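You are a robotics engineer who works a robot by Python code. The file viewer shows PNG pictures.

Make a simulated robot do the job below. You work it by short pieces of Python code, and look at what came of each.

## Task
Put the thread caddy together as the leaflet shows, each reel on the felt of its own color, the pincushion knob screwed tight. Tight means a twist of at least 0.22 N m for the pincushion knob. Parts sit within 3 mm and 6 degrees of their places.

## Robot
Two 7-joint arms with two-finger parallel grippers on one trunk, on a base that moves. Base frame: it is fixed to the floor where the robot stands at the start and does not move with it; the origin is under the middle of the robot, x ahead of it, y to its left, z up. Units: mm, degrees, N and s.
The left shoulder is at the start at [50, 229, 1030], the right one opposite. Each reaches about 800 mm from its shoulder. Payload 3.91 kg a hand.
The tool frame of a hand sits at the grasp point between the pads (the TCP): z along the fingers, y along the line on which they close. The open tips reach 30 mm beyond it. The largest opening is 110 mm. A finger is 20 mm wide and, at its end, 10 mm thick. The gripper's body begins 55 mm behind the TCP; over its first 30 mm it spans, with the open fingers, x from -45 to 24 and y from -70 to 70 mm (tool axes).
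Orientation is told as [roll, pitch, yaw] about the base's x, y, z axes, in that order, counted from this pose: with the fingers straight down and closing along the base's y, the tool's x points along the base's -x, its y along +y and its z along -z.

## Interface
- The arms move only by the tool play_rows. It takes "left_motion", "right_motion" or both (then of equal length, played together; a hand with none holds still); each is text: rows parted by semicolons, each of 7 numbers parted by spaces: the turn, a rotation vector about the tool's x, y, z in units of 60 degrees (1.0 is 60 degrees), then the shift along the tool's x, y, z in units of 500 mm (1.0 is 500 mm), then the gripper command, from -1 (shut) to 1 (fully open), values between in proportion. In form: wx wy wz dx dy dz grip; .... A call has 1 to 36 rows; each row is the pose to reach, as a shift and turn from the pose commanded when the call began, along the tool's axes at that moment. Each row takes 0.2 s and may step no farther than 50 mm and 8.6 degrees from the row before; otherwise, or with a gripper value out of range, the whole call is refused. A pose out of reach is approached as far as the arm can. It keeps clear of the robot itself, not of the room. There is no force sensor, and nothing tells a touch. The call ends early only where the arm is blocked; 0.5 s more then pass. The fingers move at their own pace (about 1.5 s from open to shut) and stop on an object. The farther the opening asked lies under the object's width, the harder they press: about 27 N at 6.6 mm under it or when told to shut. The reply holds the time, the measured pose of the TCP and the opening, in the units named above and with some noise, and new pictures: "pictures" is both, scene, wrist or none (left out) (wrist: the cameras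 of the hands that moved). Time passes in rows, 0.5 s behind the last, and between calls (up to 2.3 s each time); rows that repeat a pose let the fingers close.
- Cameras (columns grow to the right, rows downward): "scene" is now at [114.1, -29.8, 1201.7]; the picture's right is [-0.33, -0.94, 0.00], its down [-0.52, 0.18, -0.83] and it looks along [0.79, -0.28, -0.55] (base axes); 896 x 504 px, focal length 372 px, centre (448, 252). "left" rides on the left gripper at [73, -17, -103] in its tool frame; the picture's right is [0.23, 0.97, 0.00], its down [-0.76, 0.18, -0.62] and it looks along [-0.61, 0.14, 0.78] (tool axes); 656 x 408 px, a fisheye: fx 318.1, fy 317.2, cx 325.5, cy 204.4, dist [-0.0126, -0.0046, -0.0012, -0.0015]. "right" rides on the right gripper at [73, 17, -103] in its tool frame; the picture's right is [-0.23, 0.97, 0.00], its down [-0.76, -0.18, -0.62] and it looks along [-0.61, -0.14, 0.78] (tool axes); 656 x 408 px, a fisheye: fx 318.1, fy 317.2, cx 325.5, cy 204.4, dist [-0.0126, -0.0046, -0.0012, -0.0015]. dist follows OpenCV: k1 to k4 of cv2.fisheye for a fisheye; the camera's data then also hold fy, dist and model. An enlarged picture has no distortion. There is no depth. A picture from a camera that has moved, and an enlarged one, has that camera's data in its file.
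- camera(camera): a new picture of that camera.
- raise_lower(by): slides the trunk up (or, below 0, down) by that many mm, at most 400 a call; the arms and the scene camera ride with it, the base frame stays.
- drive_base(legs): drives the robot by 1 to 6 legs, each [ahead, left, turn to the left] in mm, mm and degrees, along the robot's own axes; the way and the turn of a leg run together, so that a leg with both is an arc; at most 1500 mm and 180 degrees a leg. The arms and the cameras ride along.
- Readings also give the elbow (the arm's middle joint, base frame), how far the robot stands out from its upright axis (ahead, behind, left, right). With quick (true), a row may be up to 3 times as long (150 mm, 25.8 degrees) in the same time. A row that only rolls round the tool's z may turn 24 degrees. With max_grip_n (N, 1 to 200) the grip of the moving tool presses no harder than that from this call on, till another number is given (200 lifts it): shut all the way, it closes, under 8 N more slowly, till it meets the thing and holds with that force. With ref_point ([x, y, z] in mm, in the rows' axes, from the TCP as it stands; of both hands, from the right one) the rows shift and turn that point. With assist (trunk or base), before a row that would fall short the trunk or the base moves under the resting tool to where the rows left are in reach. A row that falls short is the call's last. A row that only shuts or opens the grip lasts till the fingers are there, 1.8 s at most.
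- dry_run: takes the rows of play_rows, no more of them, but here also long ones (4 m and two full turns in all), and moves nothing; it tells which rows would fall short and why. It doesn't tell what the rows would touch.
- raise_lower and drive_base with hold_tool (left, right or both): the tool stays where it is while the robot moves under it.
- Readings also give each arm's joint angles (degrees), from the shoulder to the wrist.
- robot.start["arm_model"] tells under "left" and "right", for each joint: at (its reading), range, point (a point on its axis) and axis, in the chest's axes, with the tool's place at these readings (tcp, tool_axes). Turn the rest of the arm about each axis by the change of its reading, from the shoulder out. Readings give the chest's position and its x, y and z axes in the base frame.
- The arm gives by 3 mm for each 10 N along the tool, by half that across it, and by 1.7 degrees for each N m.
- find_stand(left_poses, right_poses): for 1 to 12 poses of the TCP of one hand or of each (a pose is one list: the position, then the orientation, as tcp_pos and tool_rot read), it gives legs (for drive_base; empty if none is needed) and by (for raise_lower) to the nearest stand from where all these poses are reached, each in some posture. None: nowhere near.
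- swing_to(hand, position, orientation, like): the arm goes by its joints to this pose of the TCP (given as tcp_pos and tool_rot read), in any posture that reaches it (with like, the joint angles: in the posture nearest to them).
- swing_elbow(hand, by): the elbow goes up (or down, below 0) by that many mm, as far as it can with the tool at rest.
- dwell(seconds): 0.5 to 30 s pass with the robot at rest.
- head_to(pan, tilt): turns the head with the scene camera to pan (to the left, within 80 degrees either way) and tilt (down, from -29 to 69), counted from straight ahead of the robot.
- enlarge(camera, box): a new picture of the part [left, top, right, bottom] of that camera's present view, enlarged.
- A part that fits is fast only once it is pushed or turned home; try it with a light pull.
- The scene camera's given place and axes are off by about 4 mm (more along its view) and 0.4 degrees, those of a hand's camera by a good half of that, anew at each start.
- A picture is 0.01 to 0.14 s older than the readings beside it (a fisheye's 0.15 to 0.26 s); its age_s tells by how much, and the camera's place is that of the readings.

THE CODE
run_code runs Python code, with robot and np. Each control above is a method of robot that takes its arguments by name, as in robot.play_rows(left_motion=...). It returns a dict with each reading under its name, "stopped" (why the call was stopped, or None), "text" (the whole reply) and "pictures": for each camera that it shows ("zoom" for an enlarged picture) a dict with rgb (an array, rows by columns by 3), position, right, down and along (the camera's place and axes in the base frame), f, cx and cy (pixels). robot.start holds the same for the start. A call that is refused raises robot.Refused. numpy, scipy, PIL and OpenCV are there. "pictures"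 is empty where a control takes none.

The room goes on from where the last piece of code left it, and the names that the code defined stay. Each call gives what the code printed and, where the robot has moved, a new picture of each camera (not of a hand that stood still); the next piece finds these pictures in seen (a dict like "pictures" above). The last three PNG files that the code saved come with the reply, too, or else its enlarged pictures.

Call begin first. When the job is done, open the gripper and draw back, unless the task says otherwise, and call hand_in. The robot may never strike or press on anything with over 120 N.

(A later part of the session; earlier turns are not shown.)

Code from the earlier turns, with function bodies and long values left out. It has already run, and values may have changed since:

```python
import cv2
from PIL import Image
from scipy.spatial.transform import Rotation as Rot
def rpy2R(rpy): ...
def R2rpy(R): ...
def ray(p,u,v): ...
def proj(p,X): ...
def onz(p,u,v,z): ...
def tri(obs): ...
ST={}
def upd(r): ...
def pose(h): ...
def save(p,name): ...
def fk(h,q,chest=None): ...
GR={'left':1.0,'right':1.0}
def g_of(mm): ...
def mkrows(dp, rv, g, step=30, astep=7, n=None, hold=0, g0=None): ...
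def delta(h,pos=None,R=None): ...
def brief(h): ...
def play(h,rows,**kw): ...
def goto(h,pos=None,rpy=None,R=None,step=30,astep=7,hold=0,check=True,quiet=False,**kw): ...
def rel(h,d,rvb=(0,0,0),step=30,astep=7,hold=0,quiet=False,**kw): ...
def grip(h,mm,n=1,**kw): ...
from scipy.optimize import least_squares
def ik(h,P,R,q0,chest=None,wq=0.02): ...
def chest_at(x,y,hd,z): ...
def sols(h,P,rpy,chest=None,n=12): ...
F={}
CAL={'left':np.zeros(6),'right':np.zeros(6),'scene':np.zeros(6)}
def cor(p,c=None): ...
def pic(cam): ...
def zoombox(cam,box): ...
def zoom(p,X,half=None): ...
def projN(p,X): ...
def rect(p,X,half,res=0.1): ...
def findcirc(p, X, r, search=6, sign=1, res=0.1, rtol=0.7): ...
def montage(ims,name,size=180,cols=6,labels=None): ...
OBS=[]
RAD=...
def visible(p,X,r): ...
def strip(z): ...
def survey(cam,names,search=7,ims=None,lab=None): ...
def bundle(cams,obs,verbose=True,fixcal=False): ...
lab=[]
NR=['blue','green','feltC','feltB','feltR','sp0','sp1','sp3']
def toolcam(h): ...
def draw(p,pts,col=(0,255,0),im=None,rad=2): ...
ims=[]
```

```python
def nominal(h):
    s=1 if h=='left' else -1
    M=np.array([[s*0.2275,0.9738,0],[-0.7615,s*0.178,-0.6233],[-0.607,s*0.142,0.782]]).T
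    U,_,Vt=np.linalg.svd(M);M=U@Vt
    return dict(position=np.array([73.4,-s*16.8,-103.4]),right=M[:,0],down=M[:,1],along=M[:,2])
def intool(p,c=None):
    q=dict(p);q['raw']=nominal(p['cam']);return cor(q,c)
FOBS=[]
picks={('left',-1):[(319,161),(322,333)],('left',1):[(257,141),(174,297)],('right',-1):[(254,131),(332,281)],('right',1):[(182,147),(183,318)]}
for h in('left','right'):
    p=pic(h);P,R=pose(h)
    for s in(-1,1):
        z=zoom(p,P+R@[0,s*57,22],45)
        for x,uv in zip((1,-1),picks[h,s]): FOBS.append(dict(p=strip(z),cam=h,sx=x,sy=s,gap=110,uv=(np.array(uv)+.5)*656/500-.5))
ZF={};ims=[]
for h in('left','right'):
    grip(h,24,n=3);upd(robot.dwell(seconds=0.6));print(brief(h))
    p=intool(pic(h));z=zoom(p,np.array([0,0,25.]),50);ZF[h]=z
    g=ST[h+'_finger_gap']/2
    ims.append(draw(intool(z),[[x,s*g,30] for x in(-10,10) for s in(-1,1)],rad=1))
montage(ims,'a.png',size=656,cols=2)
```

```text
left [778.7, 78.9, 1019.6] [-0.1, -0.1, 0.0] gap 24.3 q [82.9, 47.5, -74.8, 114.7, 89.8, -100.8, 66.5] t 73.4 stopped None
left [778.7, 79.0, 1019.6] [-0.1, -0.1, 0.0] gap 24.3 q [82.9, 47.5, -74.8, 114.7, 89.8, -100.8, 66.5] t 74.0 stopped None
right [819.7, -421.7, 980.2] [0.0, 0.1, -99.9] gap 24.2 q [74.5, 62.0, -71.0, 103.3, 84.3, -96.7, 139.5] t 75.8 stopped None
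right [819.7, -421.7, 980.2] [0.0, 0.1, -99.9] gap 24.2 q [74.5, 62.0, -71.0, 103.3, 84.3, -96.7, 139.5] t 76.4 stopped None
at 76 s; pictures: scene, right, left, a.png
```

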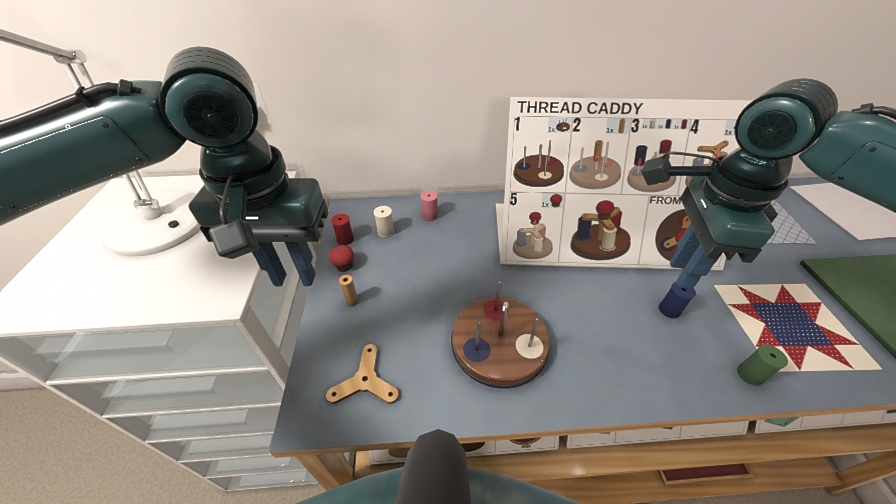

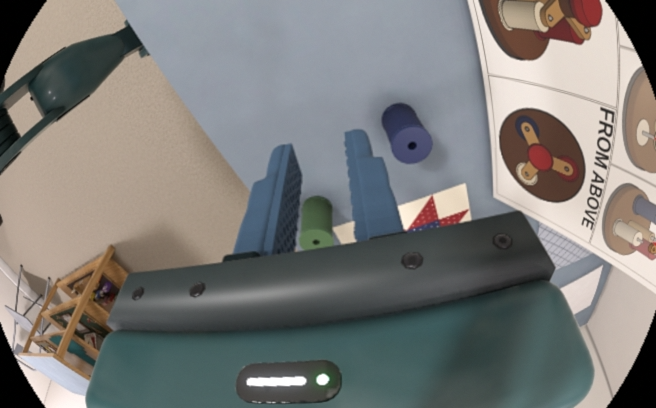

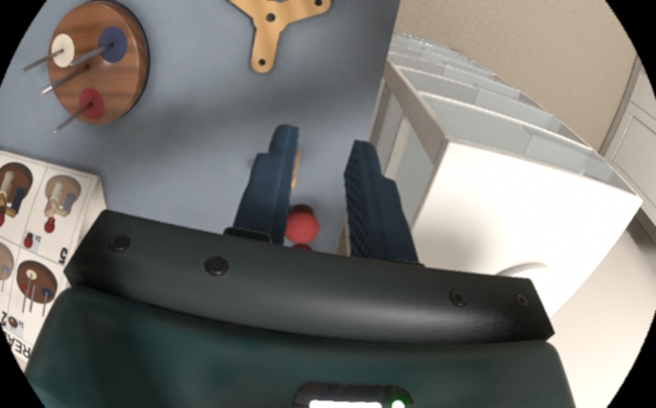

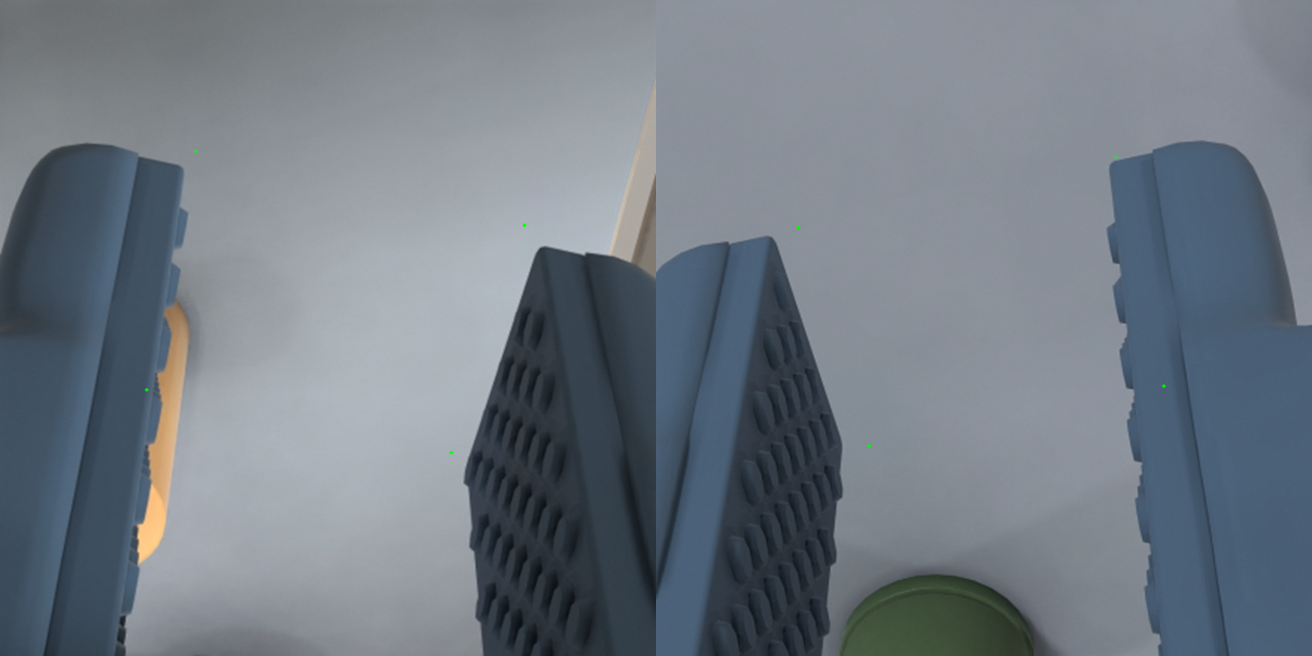

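```python
for h,sx,sy,uv in [('left',1,-1,(184,165)),('left',1,1,(541,246)),('left',-1,1,(465,475)),('right',1,-1,(116,236)),('right',-1,-1,(187,450)),('right',1,1,(454,161))]:
    FOBS.append(dict(p=strip(ZF[h]),cam=h,sx=sx,sy=sy,gap=24.2,uv=np.array(uv,float)))
def bundle2(obs,cams=('left','right','scene')):
    obs=[o for o in obs if o['cam'] in cams]
    cnt={}
    for o in obs: cnt[o['n']]=cnt.get(o['n'],0)+1
    names=[n for n in cnt if cnt[n]>=2];obs=[o for o in obs if o['n'] in names]
    views=sorted(set(o['view'] for o in obs));nc=len(cams)
    def unpack(x):
        cal={c:x[6*i:6*i+6] for i,c in enumerate(cams)};k=6*nc
        fg=x[k:k+3];k+=3
        P={n:x[k+3*i:k+3*i+3] for i,n in enumerate(names)};k+=3*len(names)
        V={v:x[k+6*i:k+6*i+6] for i,v in enumerate(views)}
        return cal,fg,P,V
    def res(x,split=False):
        cal,fg,P,V=unpack(x);r=[];cache={}
        for o in obs:
            if o['view'] not in cache: cache[o['view']]=cor(o['p'],cal[o['cam']]+V[o['view']])
            q=dict(o['p']);q.update({k:cache[o['view']][k] for k in('position','right','down','along')})
            d=(P[o['n']]-q['position'])@q['along']
            r.append((projN(q,P[o['n']])-o['uv'])/q['f']*d/0.08)
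        rf=[]
        for o in FOBS:
            q=intool(o['p'],cal[o['cam']]);X=np.array([o['sx']*fg[0],o['sy']*(o['gap']/2+fg[1]),fg[2]]);d=(X-q['position'])@q['along']
            rf.append((projN(q,X)-o['uv'])/q['f']*d/0.25)
        if split: return np.array(r)*0.08,np.array(rf)*.25
        pr=[cal[c]*np.array([1/3]*3+[1/.35]*3) for c in cams]+[V[v]*np.array([1/.5]*3+[1/.12]*3) for v in views]+[(fg-[10,0.8,30])/[0.5,0.5,0.5]]
        return np.r_[np.ravel(r),np.ravel(rf),np.concatenate(pr)]
    x0=np.r_[np.concatenate([CAL[c] for c in cams]),[10,.8,30],np.concatenate([F[n] for n in names]),np.zeros(6*len(views))]
    s=least_squares(res,x0,max_nfev=12)
    cal,fg,P,V=unpack(s.x);CAL.update(cal);F.update(P)
    sd=np.sqrt(np.diag(np.linalg.inv(s.jac.T@s.jac)));print('sd',sd[:6*nc+3])
    print(cal,fg);r,rf=res(s.x,True);print('rms',r.std(),rf.std());print(rf.T)
    for n in names: print(n,F[n],cnt[n])
    for v in views: print(v,V[v])
    return V
V=bundle2(OBS)
for a,b in [('sp0','sp1'),('sp0','sp2'),('sp0','sp3'),('sp1','sp2'),('sp2','sp3'),('sp1','sp3'),('feltC','feltB'),('feltC','feltR'),('feltR','feltB')]: print(a,b,np.linalg.norm(F[a]-F[b]).round(2))
```

```text
sd [0.18 0.35 0.48 0.06 0.06 0.05 0.25 0.39 0.5  0.08 0.08 0.06 0.76 0.85
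 0.76 0.13 0.12 0.12 0.08 0.1  0.47]
{'left': array([ 0.24,  0.79,  3.53,  0.13,  0.34, -0.2 ]), 'right': array([ 1.38,  0.47, -4.06,  0.15,  0.1 ,  0.06]), 'scene': array([ 2.77, -3.39,  1.83, -0.03, -0.02,  0.09])} [ 9.93  1.   30.06]
rms 0.025552704009051453 0.1413992184785151
[[ 0.14 -0.02 -0.09 -0.25 -0.07  0.11  0.11  0.2  -0.03 -0.07  0.1  -0.08
  -0.07  0.1 ]
 [ 0.08  0.31 -0.03  0.1   0.15  0.13  0.02 -0.    0.04 -0.1  -0.43 -0.09
  -0.07  0.03]]
sleeve [890.76  65.59 859.48] 7
red [1050.79  108.37  856.17] 5
cream [1075.15   27.09  855.59] 2
blue [ 871.07 -489.44  856.02] 6
green [ 751.64 -561.19  856.  ] 3
sp0 [742.58  18.72 807.63] 8
sp1 [789.5   18.57 807.68] 9
sp2 [719.25  59.44 807.48] 4
sp3 [718.98 -21.85 807.73] 8
feltC [ 786.78 -229.31  824.06] 8
feltB [ 781.03 -148.32  823.95] 8
feltR [ 854.15 -183.84  823.91] 9
1 [ 0.08 -0.09  0.05 -0.   -0.    0.01]
2 [ 0.1  -0.31 -0.81  0.03 -0.06  0.07]
3 [ 0.11  0.55  0.07 -0.14  0.06 -0.06]
4 [ 0.94 -0.42  1.19  0.09  0.03  0.02]
5 [ 0.15 -0.21 -0.02  0.03  0.04  0.01]
6 [-0.29  0.59  0.13 -0.09 -0.    0.09]
7 [-0.19 -0.03  0.25 -0.07  0.03 -0.04]
8 [ 0.15 -0.07  0.13  0.06  0.04 -0.01]
9 [-0.33 -0.01 -0.49  0.04 -0.04 -0.03]
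10 [ 0.26  0.06 -1.15  0.06  0.08  0.02]
11 [ 0.12  0.57 -0.13 -0.12  0.06  0.08]
12 [ 0.26 -0.38 -0.13  0.06 -0.04 -0.01]
13 [-0.72 -0.66 -0.    0.13 -0.02 -0.08]
14 [-0.28  0.13  0.51 -0.05 -0.04  0.04]
15 [-0.15 -0.22  0.01  0.07 -0.05  0.01]
16 [-0.39 -0.1   0.06  0.02 -0.11 -0.02]
sp0 sp1 46.92
sp0 sp2 46.92
sp0 sp3 46.94
sp1 sp2 81.27
sp2 sp3 81.29
sp1 sp3 81.29
feltC feltB 81.19
feltC feltR 81.28
feltR feltB 81.28
at 76 s; pictures: none, as the robot has not moved
```

```python
CMD={h:pose(h) for h in('left','right')}
HIST={'left':[],'right':[]}
def play(h,rows,**kw):
    r=upd(robot.play_rows(**{h+'_motion':rows},**kw))
    a=np.array(rows.split(';')[-1].split(),float);P,R=CMD[h]
    dR=Rot.from_rotvec(a[:3]*60,degrees=True).as_matrix();rp=np.array(kw.get('ref_point',[0,0,0]),float)
    CMD[h]=(P+R@(a[3:6]*500+rp-dR@rp),R@dR)
    if r['stopped'] or 'short' in r['text']: print('STOPPED',r['text']);CMD[h]=pose(h)
    return r
def err(h):
    p,R=pose(h);return p-CMD[h][0],Rot.from_matrix(R@CMD[h][1].T).as_rotvec(degrees=True)
def brief(h):
    e=err(h)
    return f"{h} {ST[h+'_tcp_pos']} {ST[h+'_tool_rot']} gap {ST[h+'_finger_gap']} err {e[0]} {e[1]} q {np.round(ST[h+'_joint angles'])} t {ST['time_s']}"
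def delta(h,pos=None,R=None):
    p,Rc=CMD[h]
    dp=np.zeros(3) if pos is None else Rc.T@(np.array(pos,float)-p)
    rv=np.zeros(3) if R is None else Rot.from_matrix(Rc.T@R).as_rotvec(degrees=True)
    return dp,rv
def rel(h,d,rvb=(0,0,0),step=30,astep=7,hold=0,quiet=False,**kw):
    p,Rc=CMD[h]
    r=play(h,mkrows(Rc.T@np.array(d,float),Rc.T@np.array(rvb,float),GR[h],step,astep,hold=hold),**kw)
    if not quiet: print(brief(h))
    return r
def elev(p,X,hs,z0,z1,res=0.1):
    d=np.array(X[:2])-p['position'][:2];d/=np.linalg.norm(d);s=np.array([d[1],-d[0],0])
    a=np.arange(-hs,hs+1e-6,res);zz=np.arange(z1,z0-1e-6,-res)
    P=np.array([X[0],X[1],0])+a[None,:,None]*s+zz[:,None,None]*np.array([0,0,1.])
    uv=projN(p,P).astype(np.float32)
    return cv2.remap(p['rgb'],uv[...,0],uv[...,1],cv2.INTER_LINEAR),s,a,zz
def grid(im,a,zz,st=5):
    im=np.ascontiguousarray(im.copy());res=a[1]-a[0]
    for t in np.arange(np.ceil(a[0]/st)*st,a[-1]+1e-6,st):
        u=int(round((t-a[0])/res));cv2.line(im,(u,0),(u,12 if t else im.shape[0]),(0,255,0),1)
    for t in np.arange(np.ceil(zz[-1]/st)*st,zz[0]+1e-6,st):
        v=int(round((zz[0]-t)/res));cv2.line(im,(0,v),(10,v),(0,255,0),1);cv2.putText(im,str(int(t)),(12,v+4),cv2.FONT_HERSHEY_SIMPLEX,0.4,(255,255,0),1)
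    return im
def hcat(ims,name):
    H=max(i.shape[0] for i in ims)
    Image.fromarray(np.concatenate([np.pad(i,((0,H-i.shape[0]),(0,4),(0,0))) for i in ims],1)).save(name)
F['C']=(F['feltC']+F['feltB']+F['feltR'])/3;print(F['C'])
GR['right']=1
goto('right',[800,-380,1000],[0,0,20],astep=8)
goto('right',[800,-335,935],[0,-40,90],hold=2)
p=pic('right');ims=[]
for n in('feltB','C','feltR','feltC'):
    z=zoom(p,F[n]+[0,0,62],50);im,s,a,zz=elev(z,F[n],12,865,912,0.08);ims.append(grid(im,a,zz))
hcat(ims,'a.png')
```

```text
[ 807.32 -187.16  823.97]
right [802.0, -379.7, 999.6] [-0.1, 0.0, 20.2] gap 110.0 err [ 2.   0.3 -0.4] [-0.09 -0.03  0.2 ] q [  77.   60.  -71.  110.   86. -100.   28.] t 79.8
right [801.1, -333.4, 935.2] [-0.1, -40.1, 90.1] gap 110.0 err [1.1 1.6 0.2] [ 0.1  -0.08  0.04] q [ 56.  67. -65. 103. 112. -66. -65.] t 82.7
at 83 s; pictures: scene, right, a.png
```

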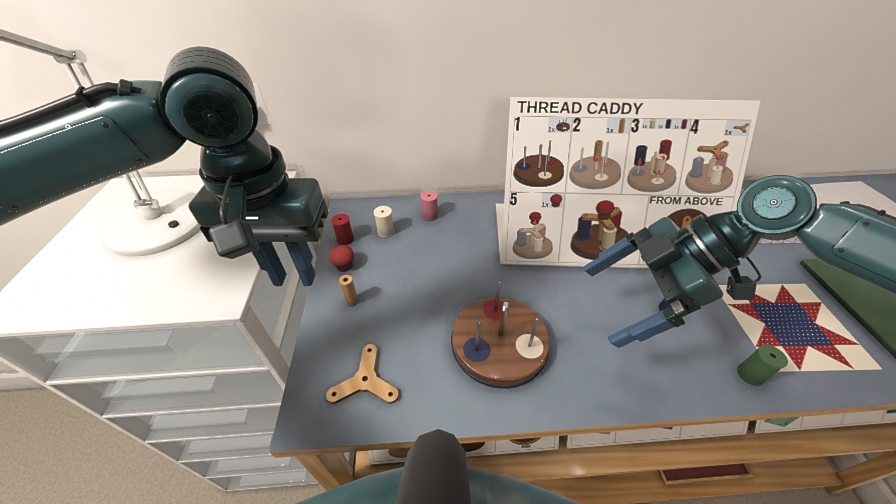

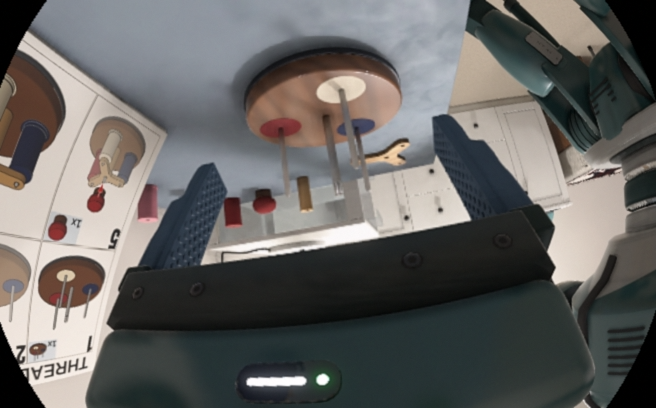

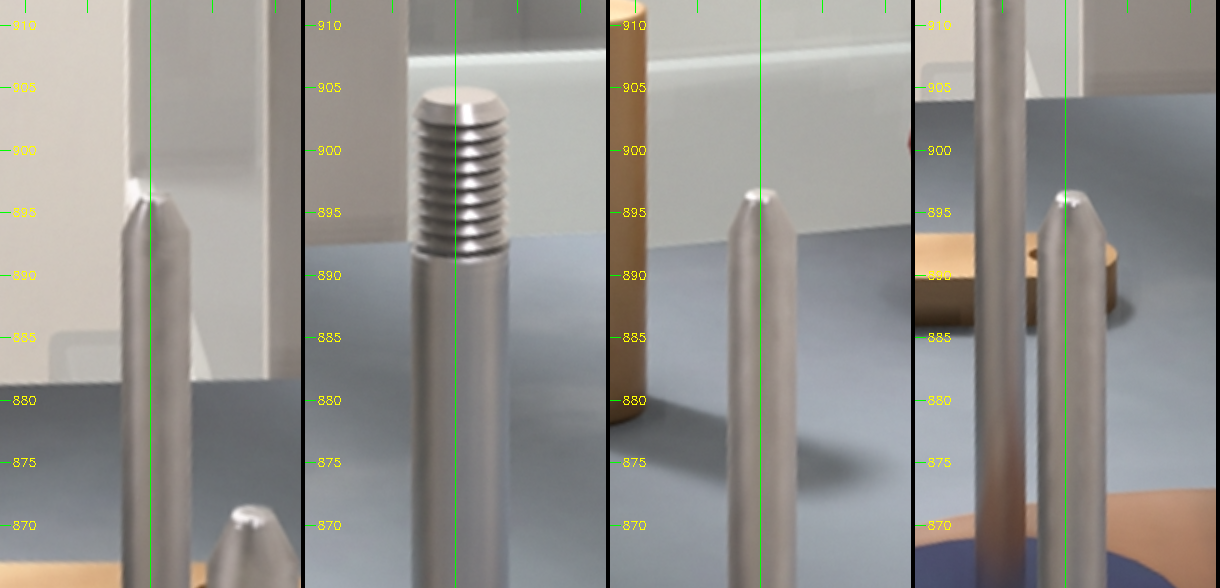

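```python
def meas(h,n,search=4,r=None,sign=None,half=None,X=None):
    p=pic(h);X=F[n] if X is None else X;r=r or RAD[n];dist=np.linalg.norm(X-p['position'])
    z=zoom(p,X,half or int(np.clip(p['f']*(r+search+4)/dist*1.15,45,150)))
    c=findcirc(z,X,r,search=search,sign=(0 if 'felt' in n else 1) if sign is None else sign,rtol=0.35);c['z']=z
    # the same point in the tool frame, by the camera's mounting
    q=intool(z);M=np.array([z['right'],z['down'],z['along']]);Mq=np.array([q['right'],q['down'],q['along']])
    c['T']=q['position']+Mq.T@(M@(c['X']-z['position']))
    print(n,'X',c['X'],'tool',c['T'],'r %.2f err %.2f sc %.2f'%(c['r'],c['err'],c['score']))
    return c
GR['left']=g_of(46)
goto('left',[890.8,65.6,960],[0,0,0])
goto('left',[890.8,65.6,905],[0,0,0],hold=2)
c=meas('left','sleeve');c2=meas('left','sleeve',r=10,sign=0)
p=pic('right');z=zoom(p,np.array([975,100,830.]),45);save(z,'b.png')
montage([c['vis'],c2['vis']],'a.png',300,2)
```

```text
left [890.5, 65.2, 957.2] [-0.2, 0.2, -0.1] gap 46.3 err [-0.3 -0.4 -2.8] [-0.2  0.2 -0.1] q [ 79.  34. -78.  86.  81. -94.  50.] t 84.3
left [891.2, 64.1, 903.6] [-0.1, 0.2, -0.1] gap 46.3 err [ 0.4 -1.5 -1.4] [-0.1  0.2 -0.1] q [ 74.  33. -81.  83.  77. -88.  49.] t 85.2
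sleeve X [892.96  63.53 859.48] tool [-1.07  0.37 42.71] r 4.03 err 0.15 sc 0.01
sleeve X [892.39  62.16 859.48] tool [-0.5  -0.99 42.71] r 10.15 err 0.18 sc 0.11
at 86 s; pictures: scene, left, b.png, a.png
```

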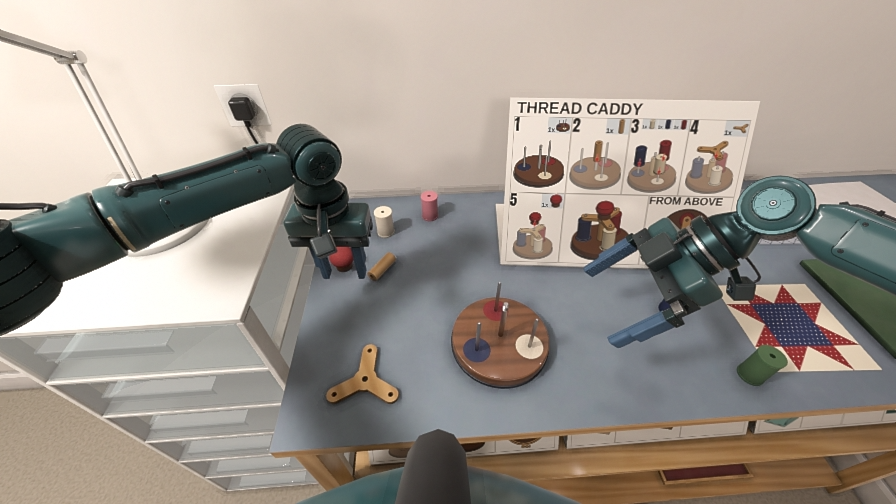

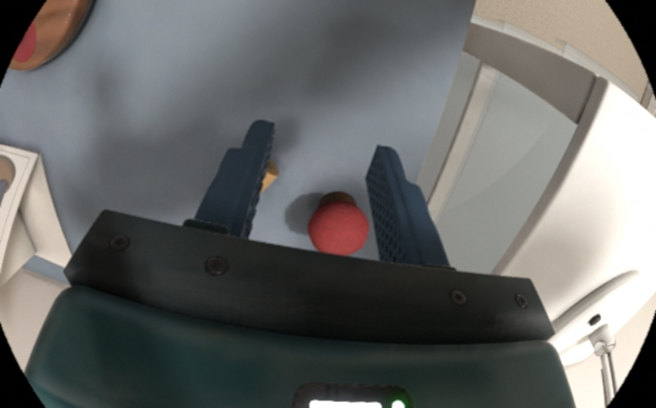

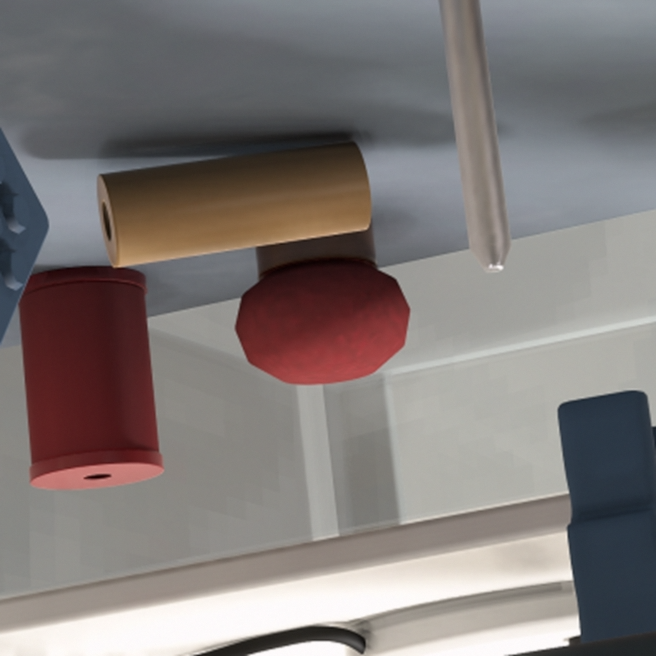

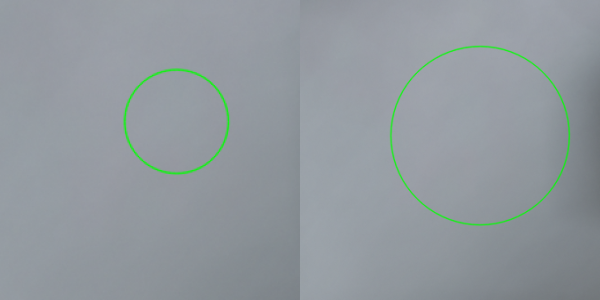

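```python
r=upd(robot.dwell(seconds=1));print(r['text'])
p=pic('right');P,R=pose('left')
z=zoom(p,P+[0,0,-20],45);im,s,a,zz=elev(z,P+[0,-30,0],30,850,920,0.12);im1=grid(im,a,zz)
for n in('red','cream','sp0','sp2','feltB','feltC'): c=meas('scene',n) if False else None
p=pic('scene')
for n in('red','cream','sp0','sp2','feltB','feltC','green'):
    z=zoom(p,F[n]);c=findcirc(z,F[n],RAD[n],search=5,sign=0 if 'felt' in n else 1,rtol=0.35);print(n,c['X']-F[n],round(c['score'],2))
z=zoom(p,np.array([930,40,815.]),74);zs=z
hcat([im1,z['rgb']],'a.png')
```

```text
time_s: 87.0
left_tcp_pos: [891.1, 64.1, 903.8]
left_tool_rot: [-0.2, 0.1, -0.1]
left_finger_gap: 46.3
left_joint angles: [74.5, 33.1, -81.4, 83.3, 77.4, -88.4, 49.3]
left_elbow: [682.9, 279.7, 1106.7]
right_tcp_pos: [800.9, -333.5, 935.1]
right_tool_rot: [0.1, -40.0, 89.9]
right_finger_gap: 110.0
right_joint angles: [56.2, 66.6, -65.4, 103.1, 111.6, -65.8, -64.7]
right_elbow: [540.7, -609.3, 1103.0]
trunk travel left (down, up): [-394.0, 109.0]
robot x, y, heading: [370.5, -101.5, -0.1]
stands out: [569.0, 295.0, 449.0, 574.0]
chest position: [371.4, -102.0, 1176.0]
chest axes: [[1.0, 0.0, 0.0], [0.0, 1.0, 0.0], [0.0, 0.0, 1.0]]
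head pan, tilt: [0.0, 45.0]
red [-5.14  1.35  0.  ] 0.5
cream [-0.17  0.03  0.  ] 1.0
sp0 [-0.16 -0.03  0.  ] 1.0
sp2 [-0.15 -0.03  0.  ] 1.0
feltB [-0.15  0.02  0.  ] 0.98
feltC [-0.07  0.02  0.  ] 0.98
green [ 0.07 -0.08  0.  ] 1.0
at 87 s; pictures: scene, a.png
```

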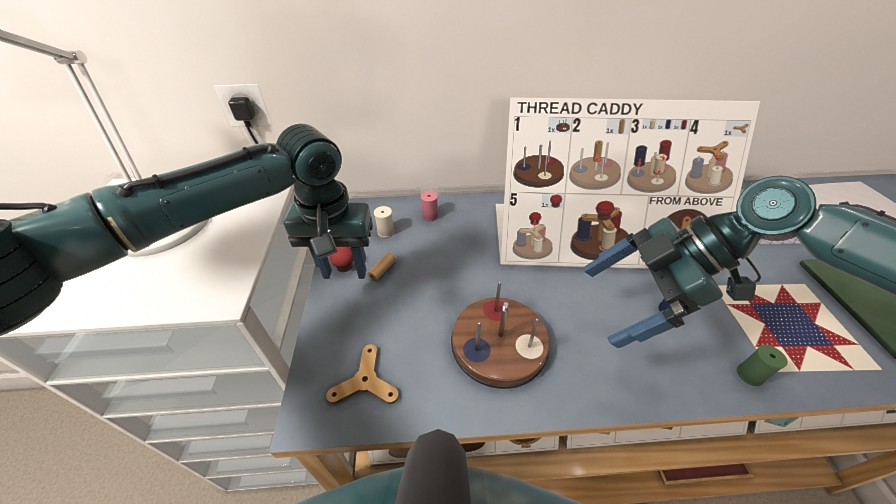

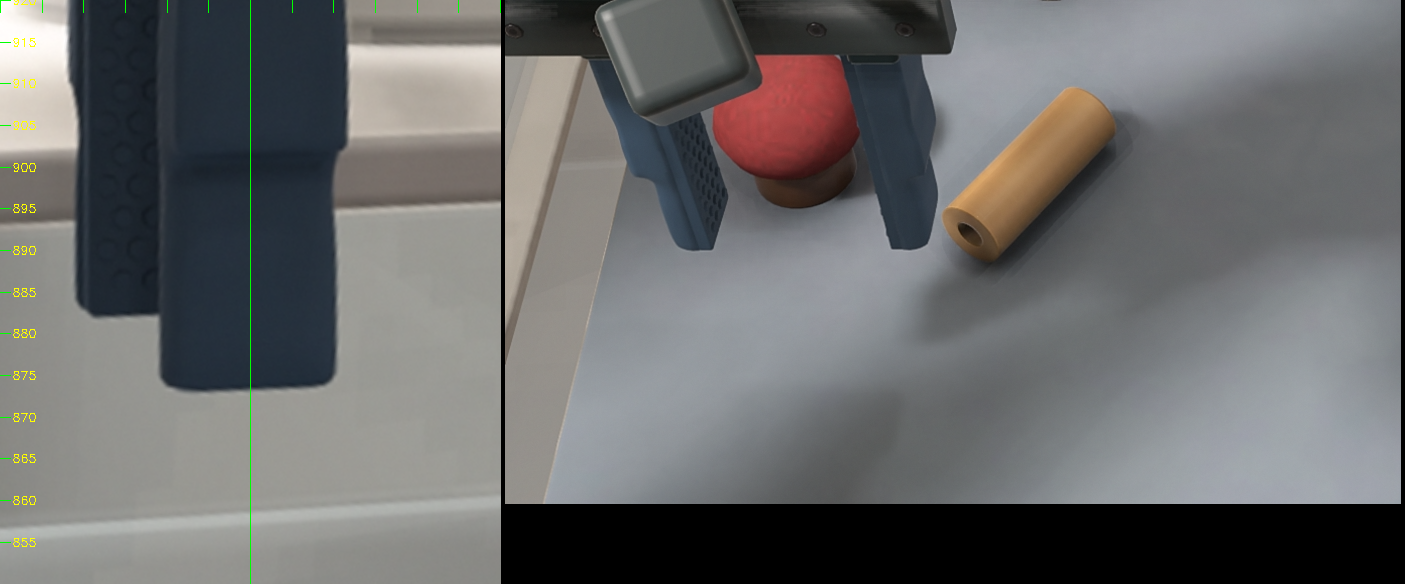

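```python
def mkrows(dp,rv,g,step=20,astep=6,n=None,hold=0,g0=None):
    dp=np.array(dp,float);rv=np.array(rv,float)
    if n is None:
        m=max(np.linalg.norm(dp)/step,np.linalg.norm(rv)/astep)
        n=1 if m<1e-9 else int(np.ceil(m*1.25))+1
    if n>36-hold: raise RuntimeError('too many rows')
    w=np.ones(n)
    if n>=3: w[0]=w[-1]=0.5
    if n>=6: w[0]=w[-1]=0.33;w[1]=w[-2]=0.67
    S=np.cumsum(w)/w.sum()
    return ';'.join(' '.join(f'{x:.6f}' for x in [*(rv*s/60),*(dp*s/500),g]) for s in list(S)+[1]*hold)
def goto(h,pos=None,rpy=None,R=None,step=22,astep=6.5,hold=0,check=True,quiet=False,settle=0,**kw):
    if rpy is not None: R=rpy2R(rpy)
    dp,rv=delta(h,pos,R)
    rows=mkrows(dp,rv,GR[h],step,astep,hold=hold)
    if check:
        t=robot.dry_run(**{h+'_motion':rows})['text']
        if 'every row is in reach' not in t: raise RuntimeError(t)
    r=play(h,rows,**kw)
    if settle: upd(robot.dwell(seconds=settle))
    if not quiet: print(brief(h))
    return r
def rel(h,d,rvb=(0,0,0),step=10,astep=5,hold=0,quiet=False,settle=0,**kw):
    p,Rc=CMD[h]
    r=play(h,mkrows(Rc.T@np.array(d,float),Rc.T@np.array(rvb,float),GR[h],step,astep,hold=hold),**kw)
    if settle: upd(robot.dwell(seconds=settle))
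    if not quiet: print(brief(h))
    return r
def plan(p,X,half,res=0.2,st=10):
    im,n=rect(p,np.array(X,float),half,res);im=np.ascontiguousarray(im)
    for t in np.arange(np.ceil((X[0]-half)/st)*st,X[0]+half,st):
        v=int(round(n-(t-X[0])/res));cv2.line(im,(0,v),(8,v),(0,255,0),1);cv2.putText(im,str(int(t)),(10,v+4),cv2.FONT_HERSHEY_SIMPLEX,0.4,(255,255,0),1)
    for t in np.arange(np.ceil((X[1]-half)/st)*st,X[1]+half,st):
        u=int(round(n-(t-X[1])/res));cv2.line(im,(u,0),(u,8),(0,255,0),1);cv2.putText(im,str(int(t)),(u-10,20),cv2.FONT_HERSHEY_SIMPLEX,0.4,(255,255,0),1)
    return im
print(onz(zs,465,233,809.6),onz(zs,585,112,809.6))
rel('left',[0,0,40])
GR['left']=1
goto('left',[930,15,945],[0,0,-33],settle=0.5)
p=pic('left');zl=zoom(p,np.array([940,20,810.]),70)
hcat([plan(zl,[940,20,809.6],45,0.15),plan(zs,[940,20,809.6],45,0.15)],'a.png')
```

```text
[942.05  36.8  809.6 ] [993.78   5.48 809.6 ]
left [892.5, 65.6, 944.1] [-0.2, 0.1, -0.1] gap 46.3 err [ 1.7 -0.  -0.9] [-0.2  0.1 -0.1] q [ 78.  34. -79.  85.  80. -93.  50.] t 88.5
left [931.8, 14.7, 943.8] [0.0, 0.0, -33.2] gap 110.0 err [ 1.8 -0.3 -1.2] [-0.  -0.  -0.2] q [ 81.  21. -82.  69.  81. -91.  14.] t 91.2
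at 91 s; pictures: scene, left, a.png
```

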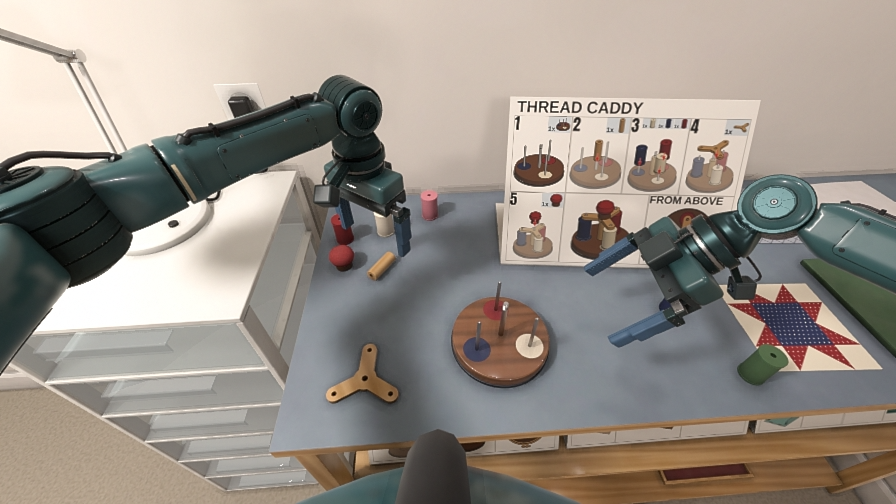

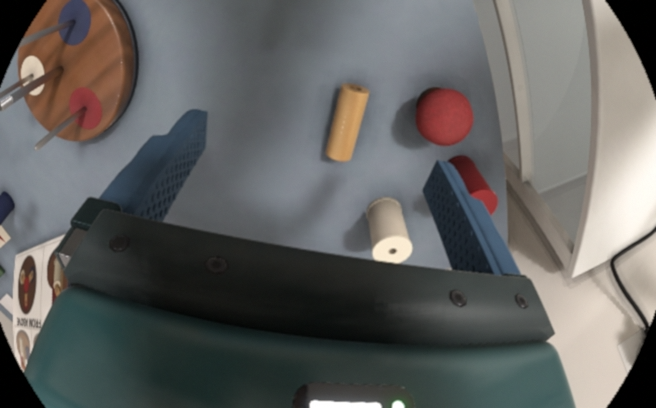

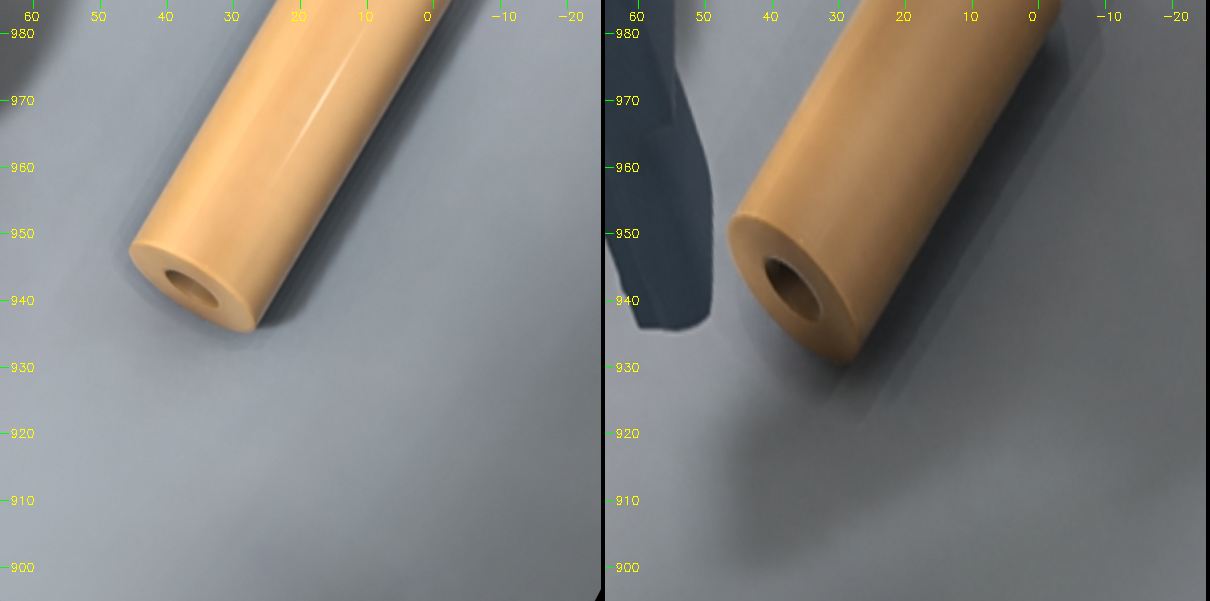

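```python
az=-30.7;A=np.array([np.cos(np.radians(az)),np.sin(np.radians(az)),0]);N=np.array([941.8,36.4,809.6])
def gpose(phi):
    R=rpy2R([0,-phi,az]);ph=np.radians(phi)
    corner=np.array([10,0,30.]) # lowest corner
    C=N+A*17;C[2]=801.6
    return C-R@corner,R
def track(h,q,poses):
    out=[]
    P0,R0_=fk(h,q)[:2]
    for P,R in poses:
        rv=Rot.from_matrix(R@R0_.T).as_rotvec();mm=99;ee=0
        for s in np.linspace(0,1,8)[1:]:
            q,e,m=ik(h,P0+(P-P0)*s,Rot.from_rotvec(rv*s).as_matrix()@R0_,q,wq=0.05);mm=min(mm,m);ee=max(ee,e)
        out.append((q.round(),round(ee,1),round(mm),fk(h,q)[2][3].round()));P0,R0_=P,R
    return out
for phi in (45,):
    P,R=gpose(phi);print(P)
    o=track('left',ST['left_joint angles'],[(P,R)]);print(o)
    for psi in (-120,-90,-60,60,90,120,150):
        Rf=rpy2R([0,90-phi,psi]);Pf=np.array([807,-187,960.])
        mid=(np.array([860,-40,1000.]),rpy2R([0,0,psi*0.6]))
        print(psi,track('left',o[0][0],[mid,(Pf,Rf),(Pf-[0,0,80],Rf)]))
    # other branch, camera above at the grasp
    print('E');R2=rpy2R([0,phi,az+180])
    for m,q,e in sols('left',P,[0,phi,az+180],n=10)[:4]: print(round(m),q.round(),e.round())
    for psi in (-90,-60,-30,0,30):
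        print(psi,[(round(m),q.round()) for m,q,e in sols('left',[807,-187,900],[0,-45,psi],n=8)[:2]])
```

```text
[944.26  34.94 829.88]
[(array([ 55.,  40., -78.,  90.,  41., -37.,  31.]), np.float64(0.0), 31, array([ 624.,  313., 1034.]))]
-120 [(array([ 87.,  21., -83.,  87.,  87., -96.,  -7.]), np.float64(0.0), 19, array([ 715.,  221., 1159.])), (array([  88.,  -23., -104.,   63.,   68., -114.,  -37.]), np.float64(0.1), 0, array([ 697.,  -13., 1158.])), (array([  69.,  -23.,  -97.,   56.,   44., -115.,  -43.]), np.float64(1.2), 0, array([ 677.,  -13., 1071.]))]
-90 [(array([ 85.,  21., -80.,  87.,  85., -98.,  11.]), np.float64(0.0), 17, array([ 715.,  220., 1152.])), (array([  89.,  -23., -105.,   52.,   85., -115.,  -18.]), np.float64(25.3), 0, array([ 697.,  -13., 1166.])), (array([  73.,  -23.,  -97.,   47.,   63., -115.,  -21.]), np.float64(28.4), 0, array([ 684.,  -13., 1090.]))]
-60 [(array([  83.,   21.,  -78.,   87.,   83., -100.,   28.]), np.float64(0.0), 15, array([ 714.,  219., 1143.])), (array([  90.,  -23., -107.,   41.,  104., -115.,    3.]), np.float64(34.8), 0, array([ 697.,  -12., 1167.])), (array([  74.,  -23.,  -94.,   36.,   80., -115.,    1.]), np.float64(39.4), 0, array([ 686.,  -13., 1097.]))]
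60 [(array([  72.,   17.,  -62.,   87.,   71., -110.,   98.]), np.float64(0.0), 5, array([ 709.,  201., 1092.])), (array([ 54.,   5., -49.,  77.,  85., -92., 118.]), np.float64(0.0), 6, array([ 678.,  137., 1002.])), (array([ 48.,   5., -52.,  71.,  82., -86., 109.]), np.float64(0.0), 24, array([659., 136., 976.]))]
90 [(array([  69.,   15.,  -57.,   87.,   66., -114.,  114.]), np.float64(0.0), 1, array([ 706.,  191., 1074.])), (array([ 42.,   7., -43.,  97.,  63., -83., 149.]), np.float64(0.0), 4, array([637., 152., 954.])), (array([ 35.,   8., -45.,  91.,  60., -75., 140.]), np.float64(0.0), 25, array([609., 157., 930.]))]
120 [(array([  68.,   15.,  -56.,   87.,   65., -115.,  132.]), np.float64(0.0), 0, array([ 706.,  189., 1071.])), (array([ 28.,  -2., -38., 110.,  29., -87., 172.]), np.float64(0.0), 0, array([580., 104., 909.])), (array([ 21.,   1., -40., 104.,  27., -74., 167.]), np.float64(0.0), 1, array([545., 121., 890.]))]
150 [(array([  68.,   15.,  -56.,   87.,   65., -115.,  150.]), np.float64(0.0), 0, array([ 706.,  189., 1071.])), (array([  9., -23., -33., 114., -12., -86., 172.]), np.float64(14.7), 0, array([481.,  -5., 899.])), (array([  1., -23., -31., 106., -16., -72., 172.]), np.float64(12.8), 0, array([439.,  -4., 893.]))]
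E
25 [  54.   40.  -77.   90. -139.   37.   30.] [ 623.  312. 1031.]
25 [  47.   39.  -67.   90. -139.   41.   24.] [ 611.  306. 1008.]
25 [  61.   41.  -88.   90. -139.   34.   38.] [ 636.  315. 1056.]
24 [  41.   36.  -58.   90. -140.   45.   18.] [599. 296. 985.]
-90 [(45, array([ 65.,  22., -83.,  93.,  86., -47., -28.])), (37, array([ 44.,  14., -55.,  93.,  68., -69., -34.]))]
-60 [(39, array([ 72.,  22., -96., 105.,  44., -43.,  39.])), (39, array([ 54.,  21., -76., 105.,  42., -55.,  22.]))]
-30 [(32, array([ 40.,   9., -68., 108.,  10., -79.,  46.])), (32, array([ 39.,   9., -67., 108.,  10., -80.,  45.]))]
0 [(21, array([  81.,   -2., -108.,   99.,   35.,  -88.,  111.])), (15, array([ 28.,  -8., -61.,  99., -18., -97.,  57.]))]
30 [(0, array([ 100.,  -23., -126.,   82., -107.,   85.,  -41.])), (0, array([  26.,  -23.,  -54.,   82.,  142.,  108., -107.]))]
at 91 s; pictures: none, as the robot has not moved
```

```python
p=pic('left');zk=zoom(p,np.array([980,100,830.]),60)
ps=pic('scene');zk2=zoom(ps,np.array([980,100,830.]),60)
hcat([plan(zk,[980,100,830],40,0.15),plan(zk2,[980,100,830],40,0.15)],'a.png')
PG,RG=gpose(45);RG=RG@Rot.from_euler('z',180,degrees=True).as_matrix()
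GR['left']=g_of(44)
goto('left',PG+[-25,10,100],[0,-45,az])
play('left',mkrows([0,0,0],[0,0,180],GR['left'],astep=12));print(brief('left'))
print(R2rpy(CMD['left'][1]),R2rpy(RG))
```

```text
left [920.2, 44.5, 928.5] [-0.2, -44.9, -31.1] gap 44.5 err [ 0.94 -0.44 -1.38] [-0.07  0.16 -0.54] q [ 64.  49. -77. 106.  49. -48.  33.] t 93.6
left [920.3, 45.3, 929.5] [0.1, 45.0, 149.4] gap 44.5 err [ 1.04  0.36 -0.38] [-0.06  0.04  0.03] q [ 101.   44. -125.  106.   45.  -28. -116.] t 98.0
[  0.   45.  149.3] [  0.   45.  149.3]
at 98 s; pictures: scene, left, a.png
```

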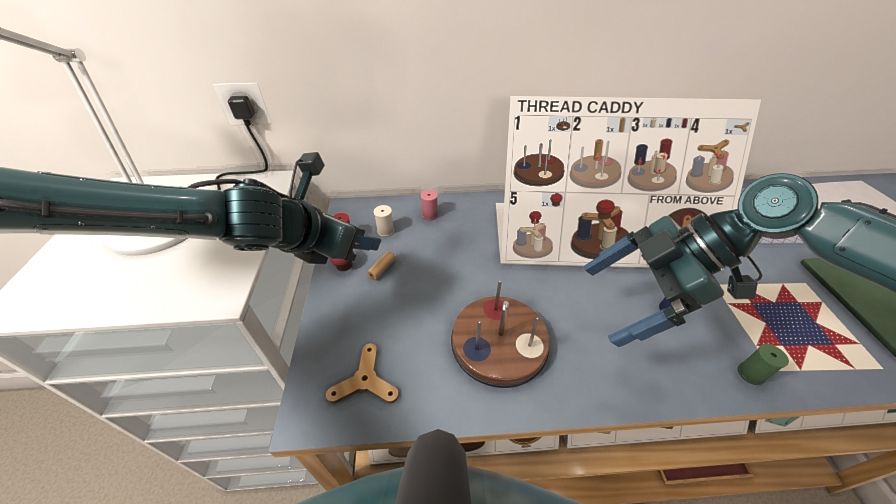

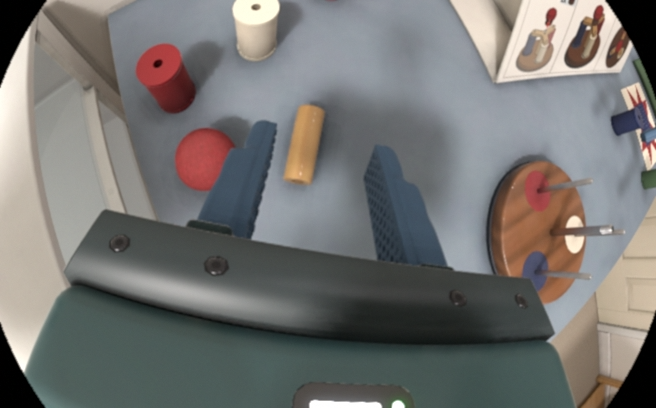

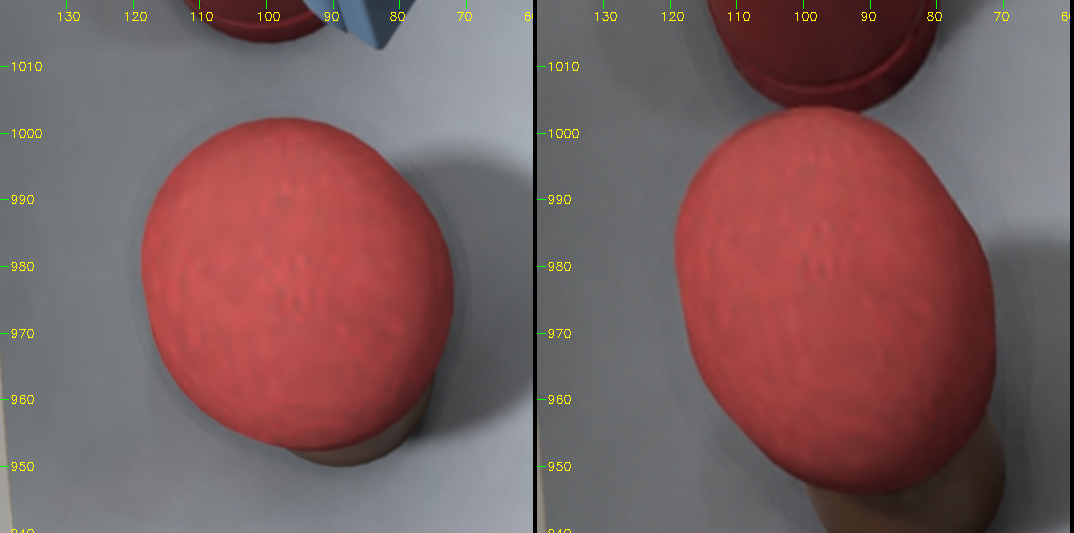

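```python
goto('left',PG+[0,0,32],R=RG,step=14,settle=0.5);print(ST['left_elbow'])
def toT(z,X):
    q=intool(z);M=np.array([z['right'],z['down'],z['along']]);Mq=np.array([q['right'],q['down'],q['along']])
    return q['position']+Mq.T@(M@(np.array(X)-z['position']))
def toW(z,T):
    q=intool(z);M=np.array([z['right'],z['down'],z['along']]);Mq=np.array([q['right'],q['down'],q['along']])
    return z['position']+M.T@(Mq@(np.array(T,float)-q['position']))
def strip_img(p,O,A,B,a0,a1,hb,res=0.1):
    a=np.arange(a1,a0-1e-6,-res);b=np.arange(-hb,hb+1e-6,res)
    P=np.array(O)+a[:,None,None]*np.array(A)+b[None,:,None]*np.array(B)
    uv=projN(p,P).astype(np.float32)
    return cv2.remap(p['rgb'],uv[...,0],uv[...,1],cv2.INTER_LINEAR),b,a
p=pic('left');z=zoom(p,N+A*30,90)
Bv=np.array([A[1],-A[0],0])
im,b,a=strip_img(z,N,A,Bv,-8,68,20,0.12);hcat([grid(im,b,a),z['rgb']],'a.png')
print(toW(z,[0,0,0])-PG,(toW(z,[0,0,0])-N)@Bv, toW(z,[-10,0,30]))
```

```text
left [946.1, 36.2, 862.5] [0.1, 45.0, 149.4] gap 44.5 err [1.84 1.26 0.62] [-0.06  0.04  0.03] q [  89.   38. -122.   94.   36.  -24. -113.] t 100.4
[674.3, 303.5, 1159.0]
[ 0.8   1.12 31.39] -1.3712026619888735 [957.14  28.81 832.97]
at 100 s; pictures: scene, left, a.png
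```

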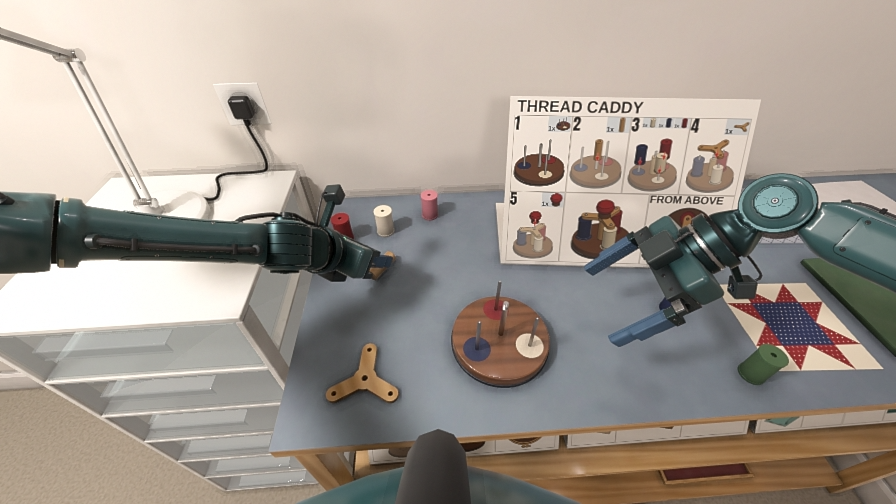

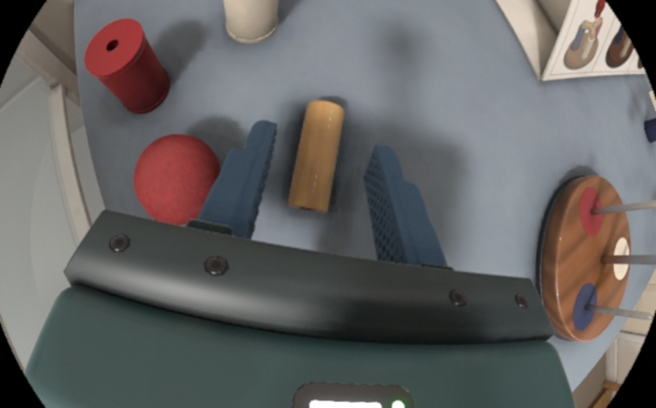

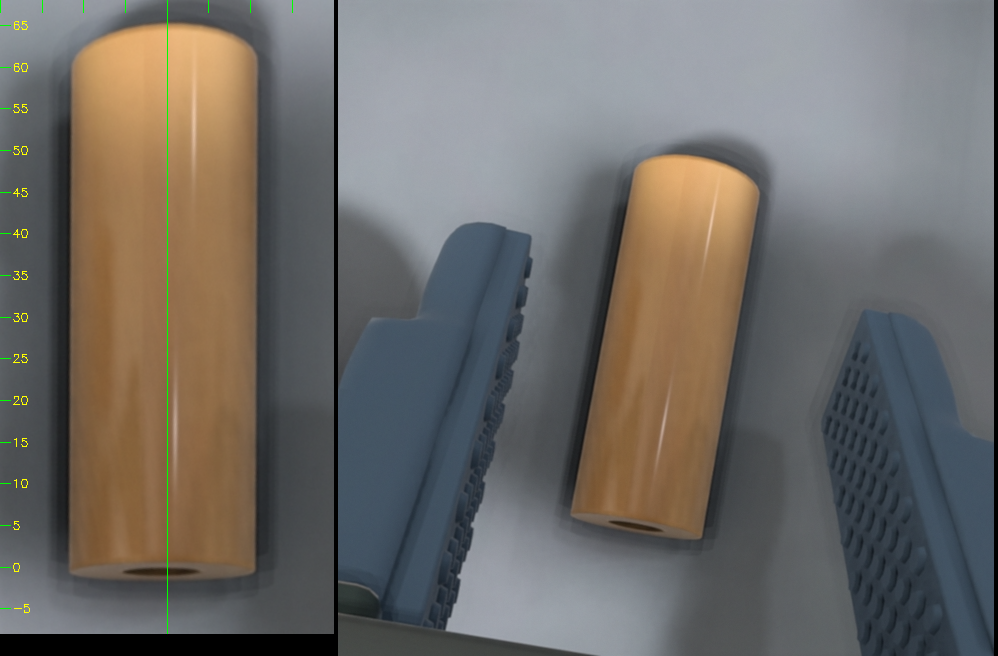

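```python
GR['left']=g_of(38)
rel('left',Bv*0.9+[0,0,-22],step=8)
rel('left',[0,0,-9],step=4,settle=0.5)
p=pic('left');print(toW(p,[-10,0,30]))
grip('left',27,n=2)
grip('left',0,n=4)
upd(robot.dwell(seconds=0.5));print(brief('left'))
p=pic('left');z=zoom(p,N+A*30,100)
im,b,a=strip_img(z,N+[0,0,1],A,Bv,-8,68,20,0.12);hcat([grid(im,b,a),z['rgb']],'a.png')
```

```text
left [944.0, 33.6, 838.5] [0.1, 45.0, 149.4] gap 38.4 err [ 0.2  -0.57 -1.38] [-0.06  0.04  0.03] q [  85.   37. -120.   91.   32.  -23. -111.] t 101.8
left [941.6, 34.6, 828.5] [0.1, 45.0, 149.4] gap 38.4 err [-2.2   0.43 -2.38] [-0.06  0.04  0.03] q [  83.   37. -120.   90.   31.  -23. -111.] t 103.4
[955.69  27.08 799.9 ]
left [941.6, 34.6, 828.6] [0.1, 45.0, 149.4] gap 27.4 err [-2.2   0.43 -2.28] [-0.06  0.04  0.03] q [  83.   37. -120.   90.   31.  -23. -111.] t 104.2
left [941.6, 34.6, 828.5] [0.1, 45.0, 149.4] gap 20.9 err [-2.2   0.43 -2.38] [-0.06  0.04  0.03] q [  83.   37. -120.   90.   31.  -23. -111.] t 105.4
left [941.7, 34.6, 828.5] [0.1, 45.0, 149.4] gap 20.9 err [-2.1   0.43 -2.38] [-0.06  0.04  0.03] q [  83.   37. -120.   90.   31.  -23. -111.] t 105.9
at 106 s; pictures: scene, left, a.png
```

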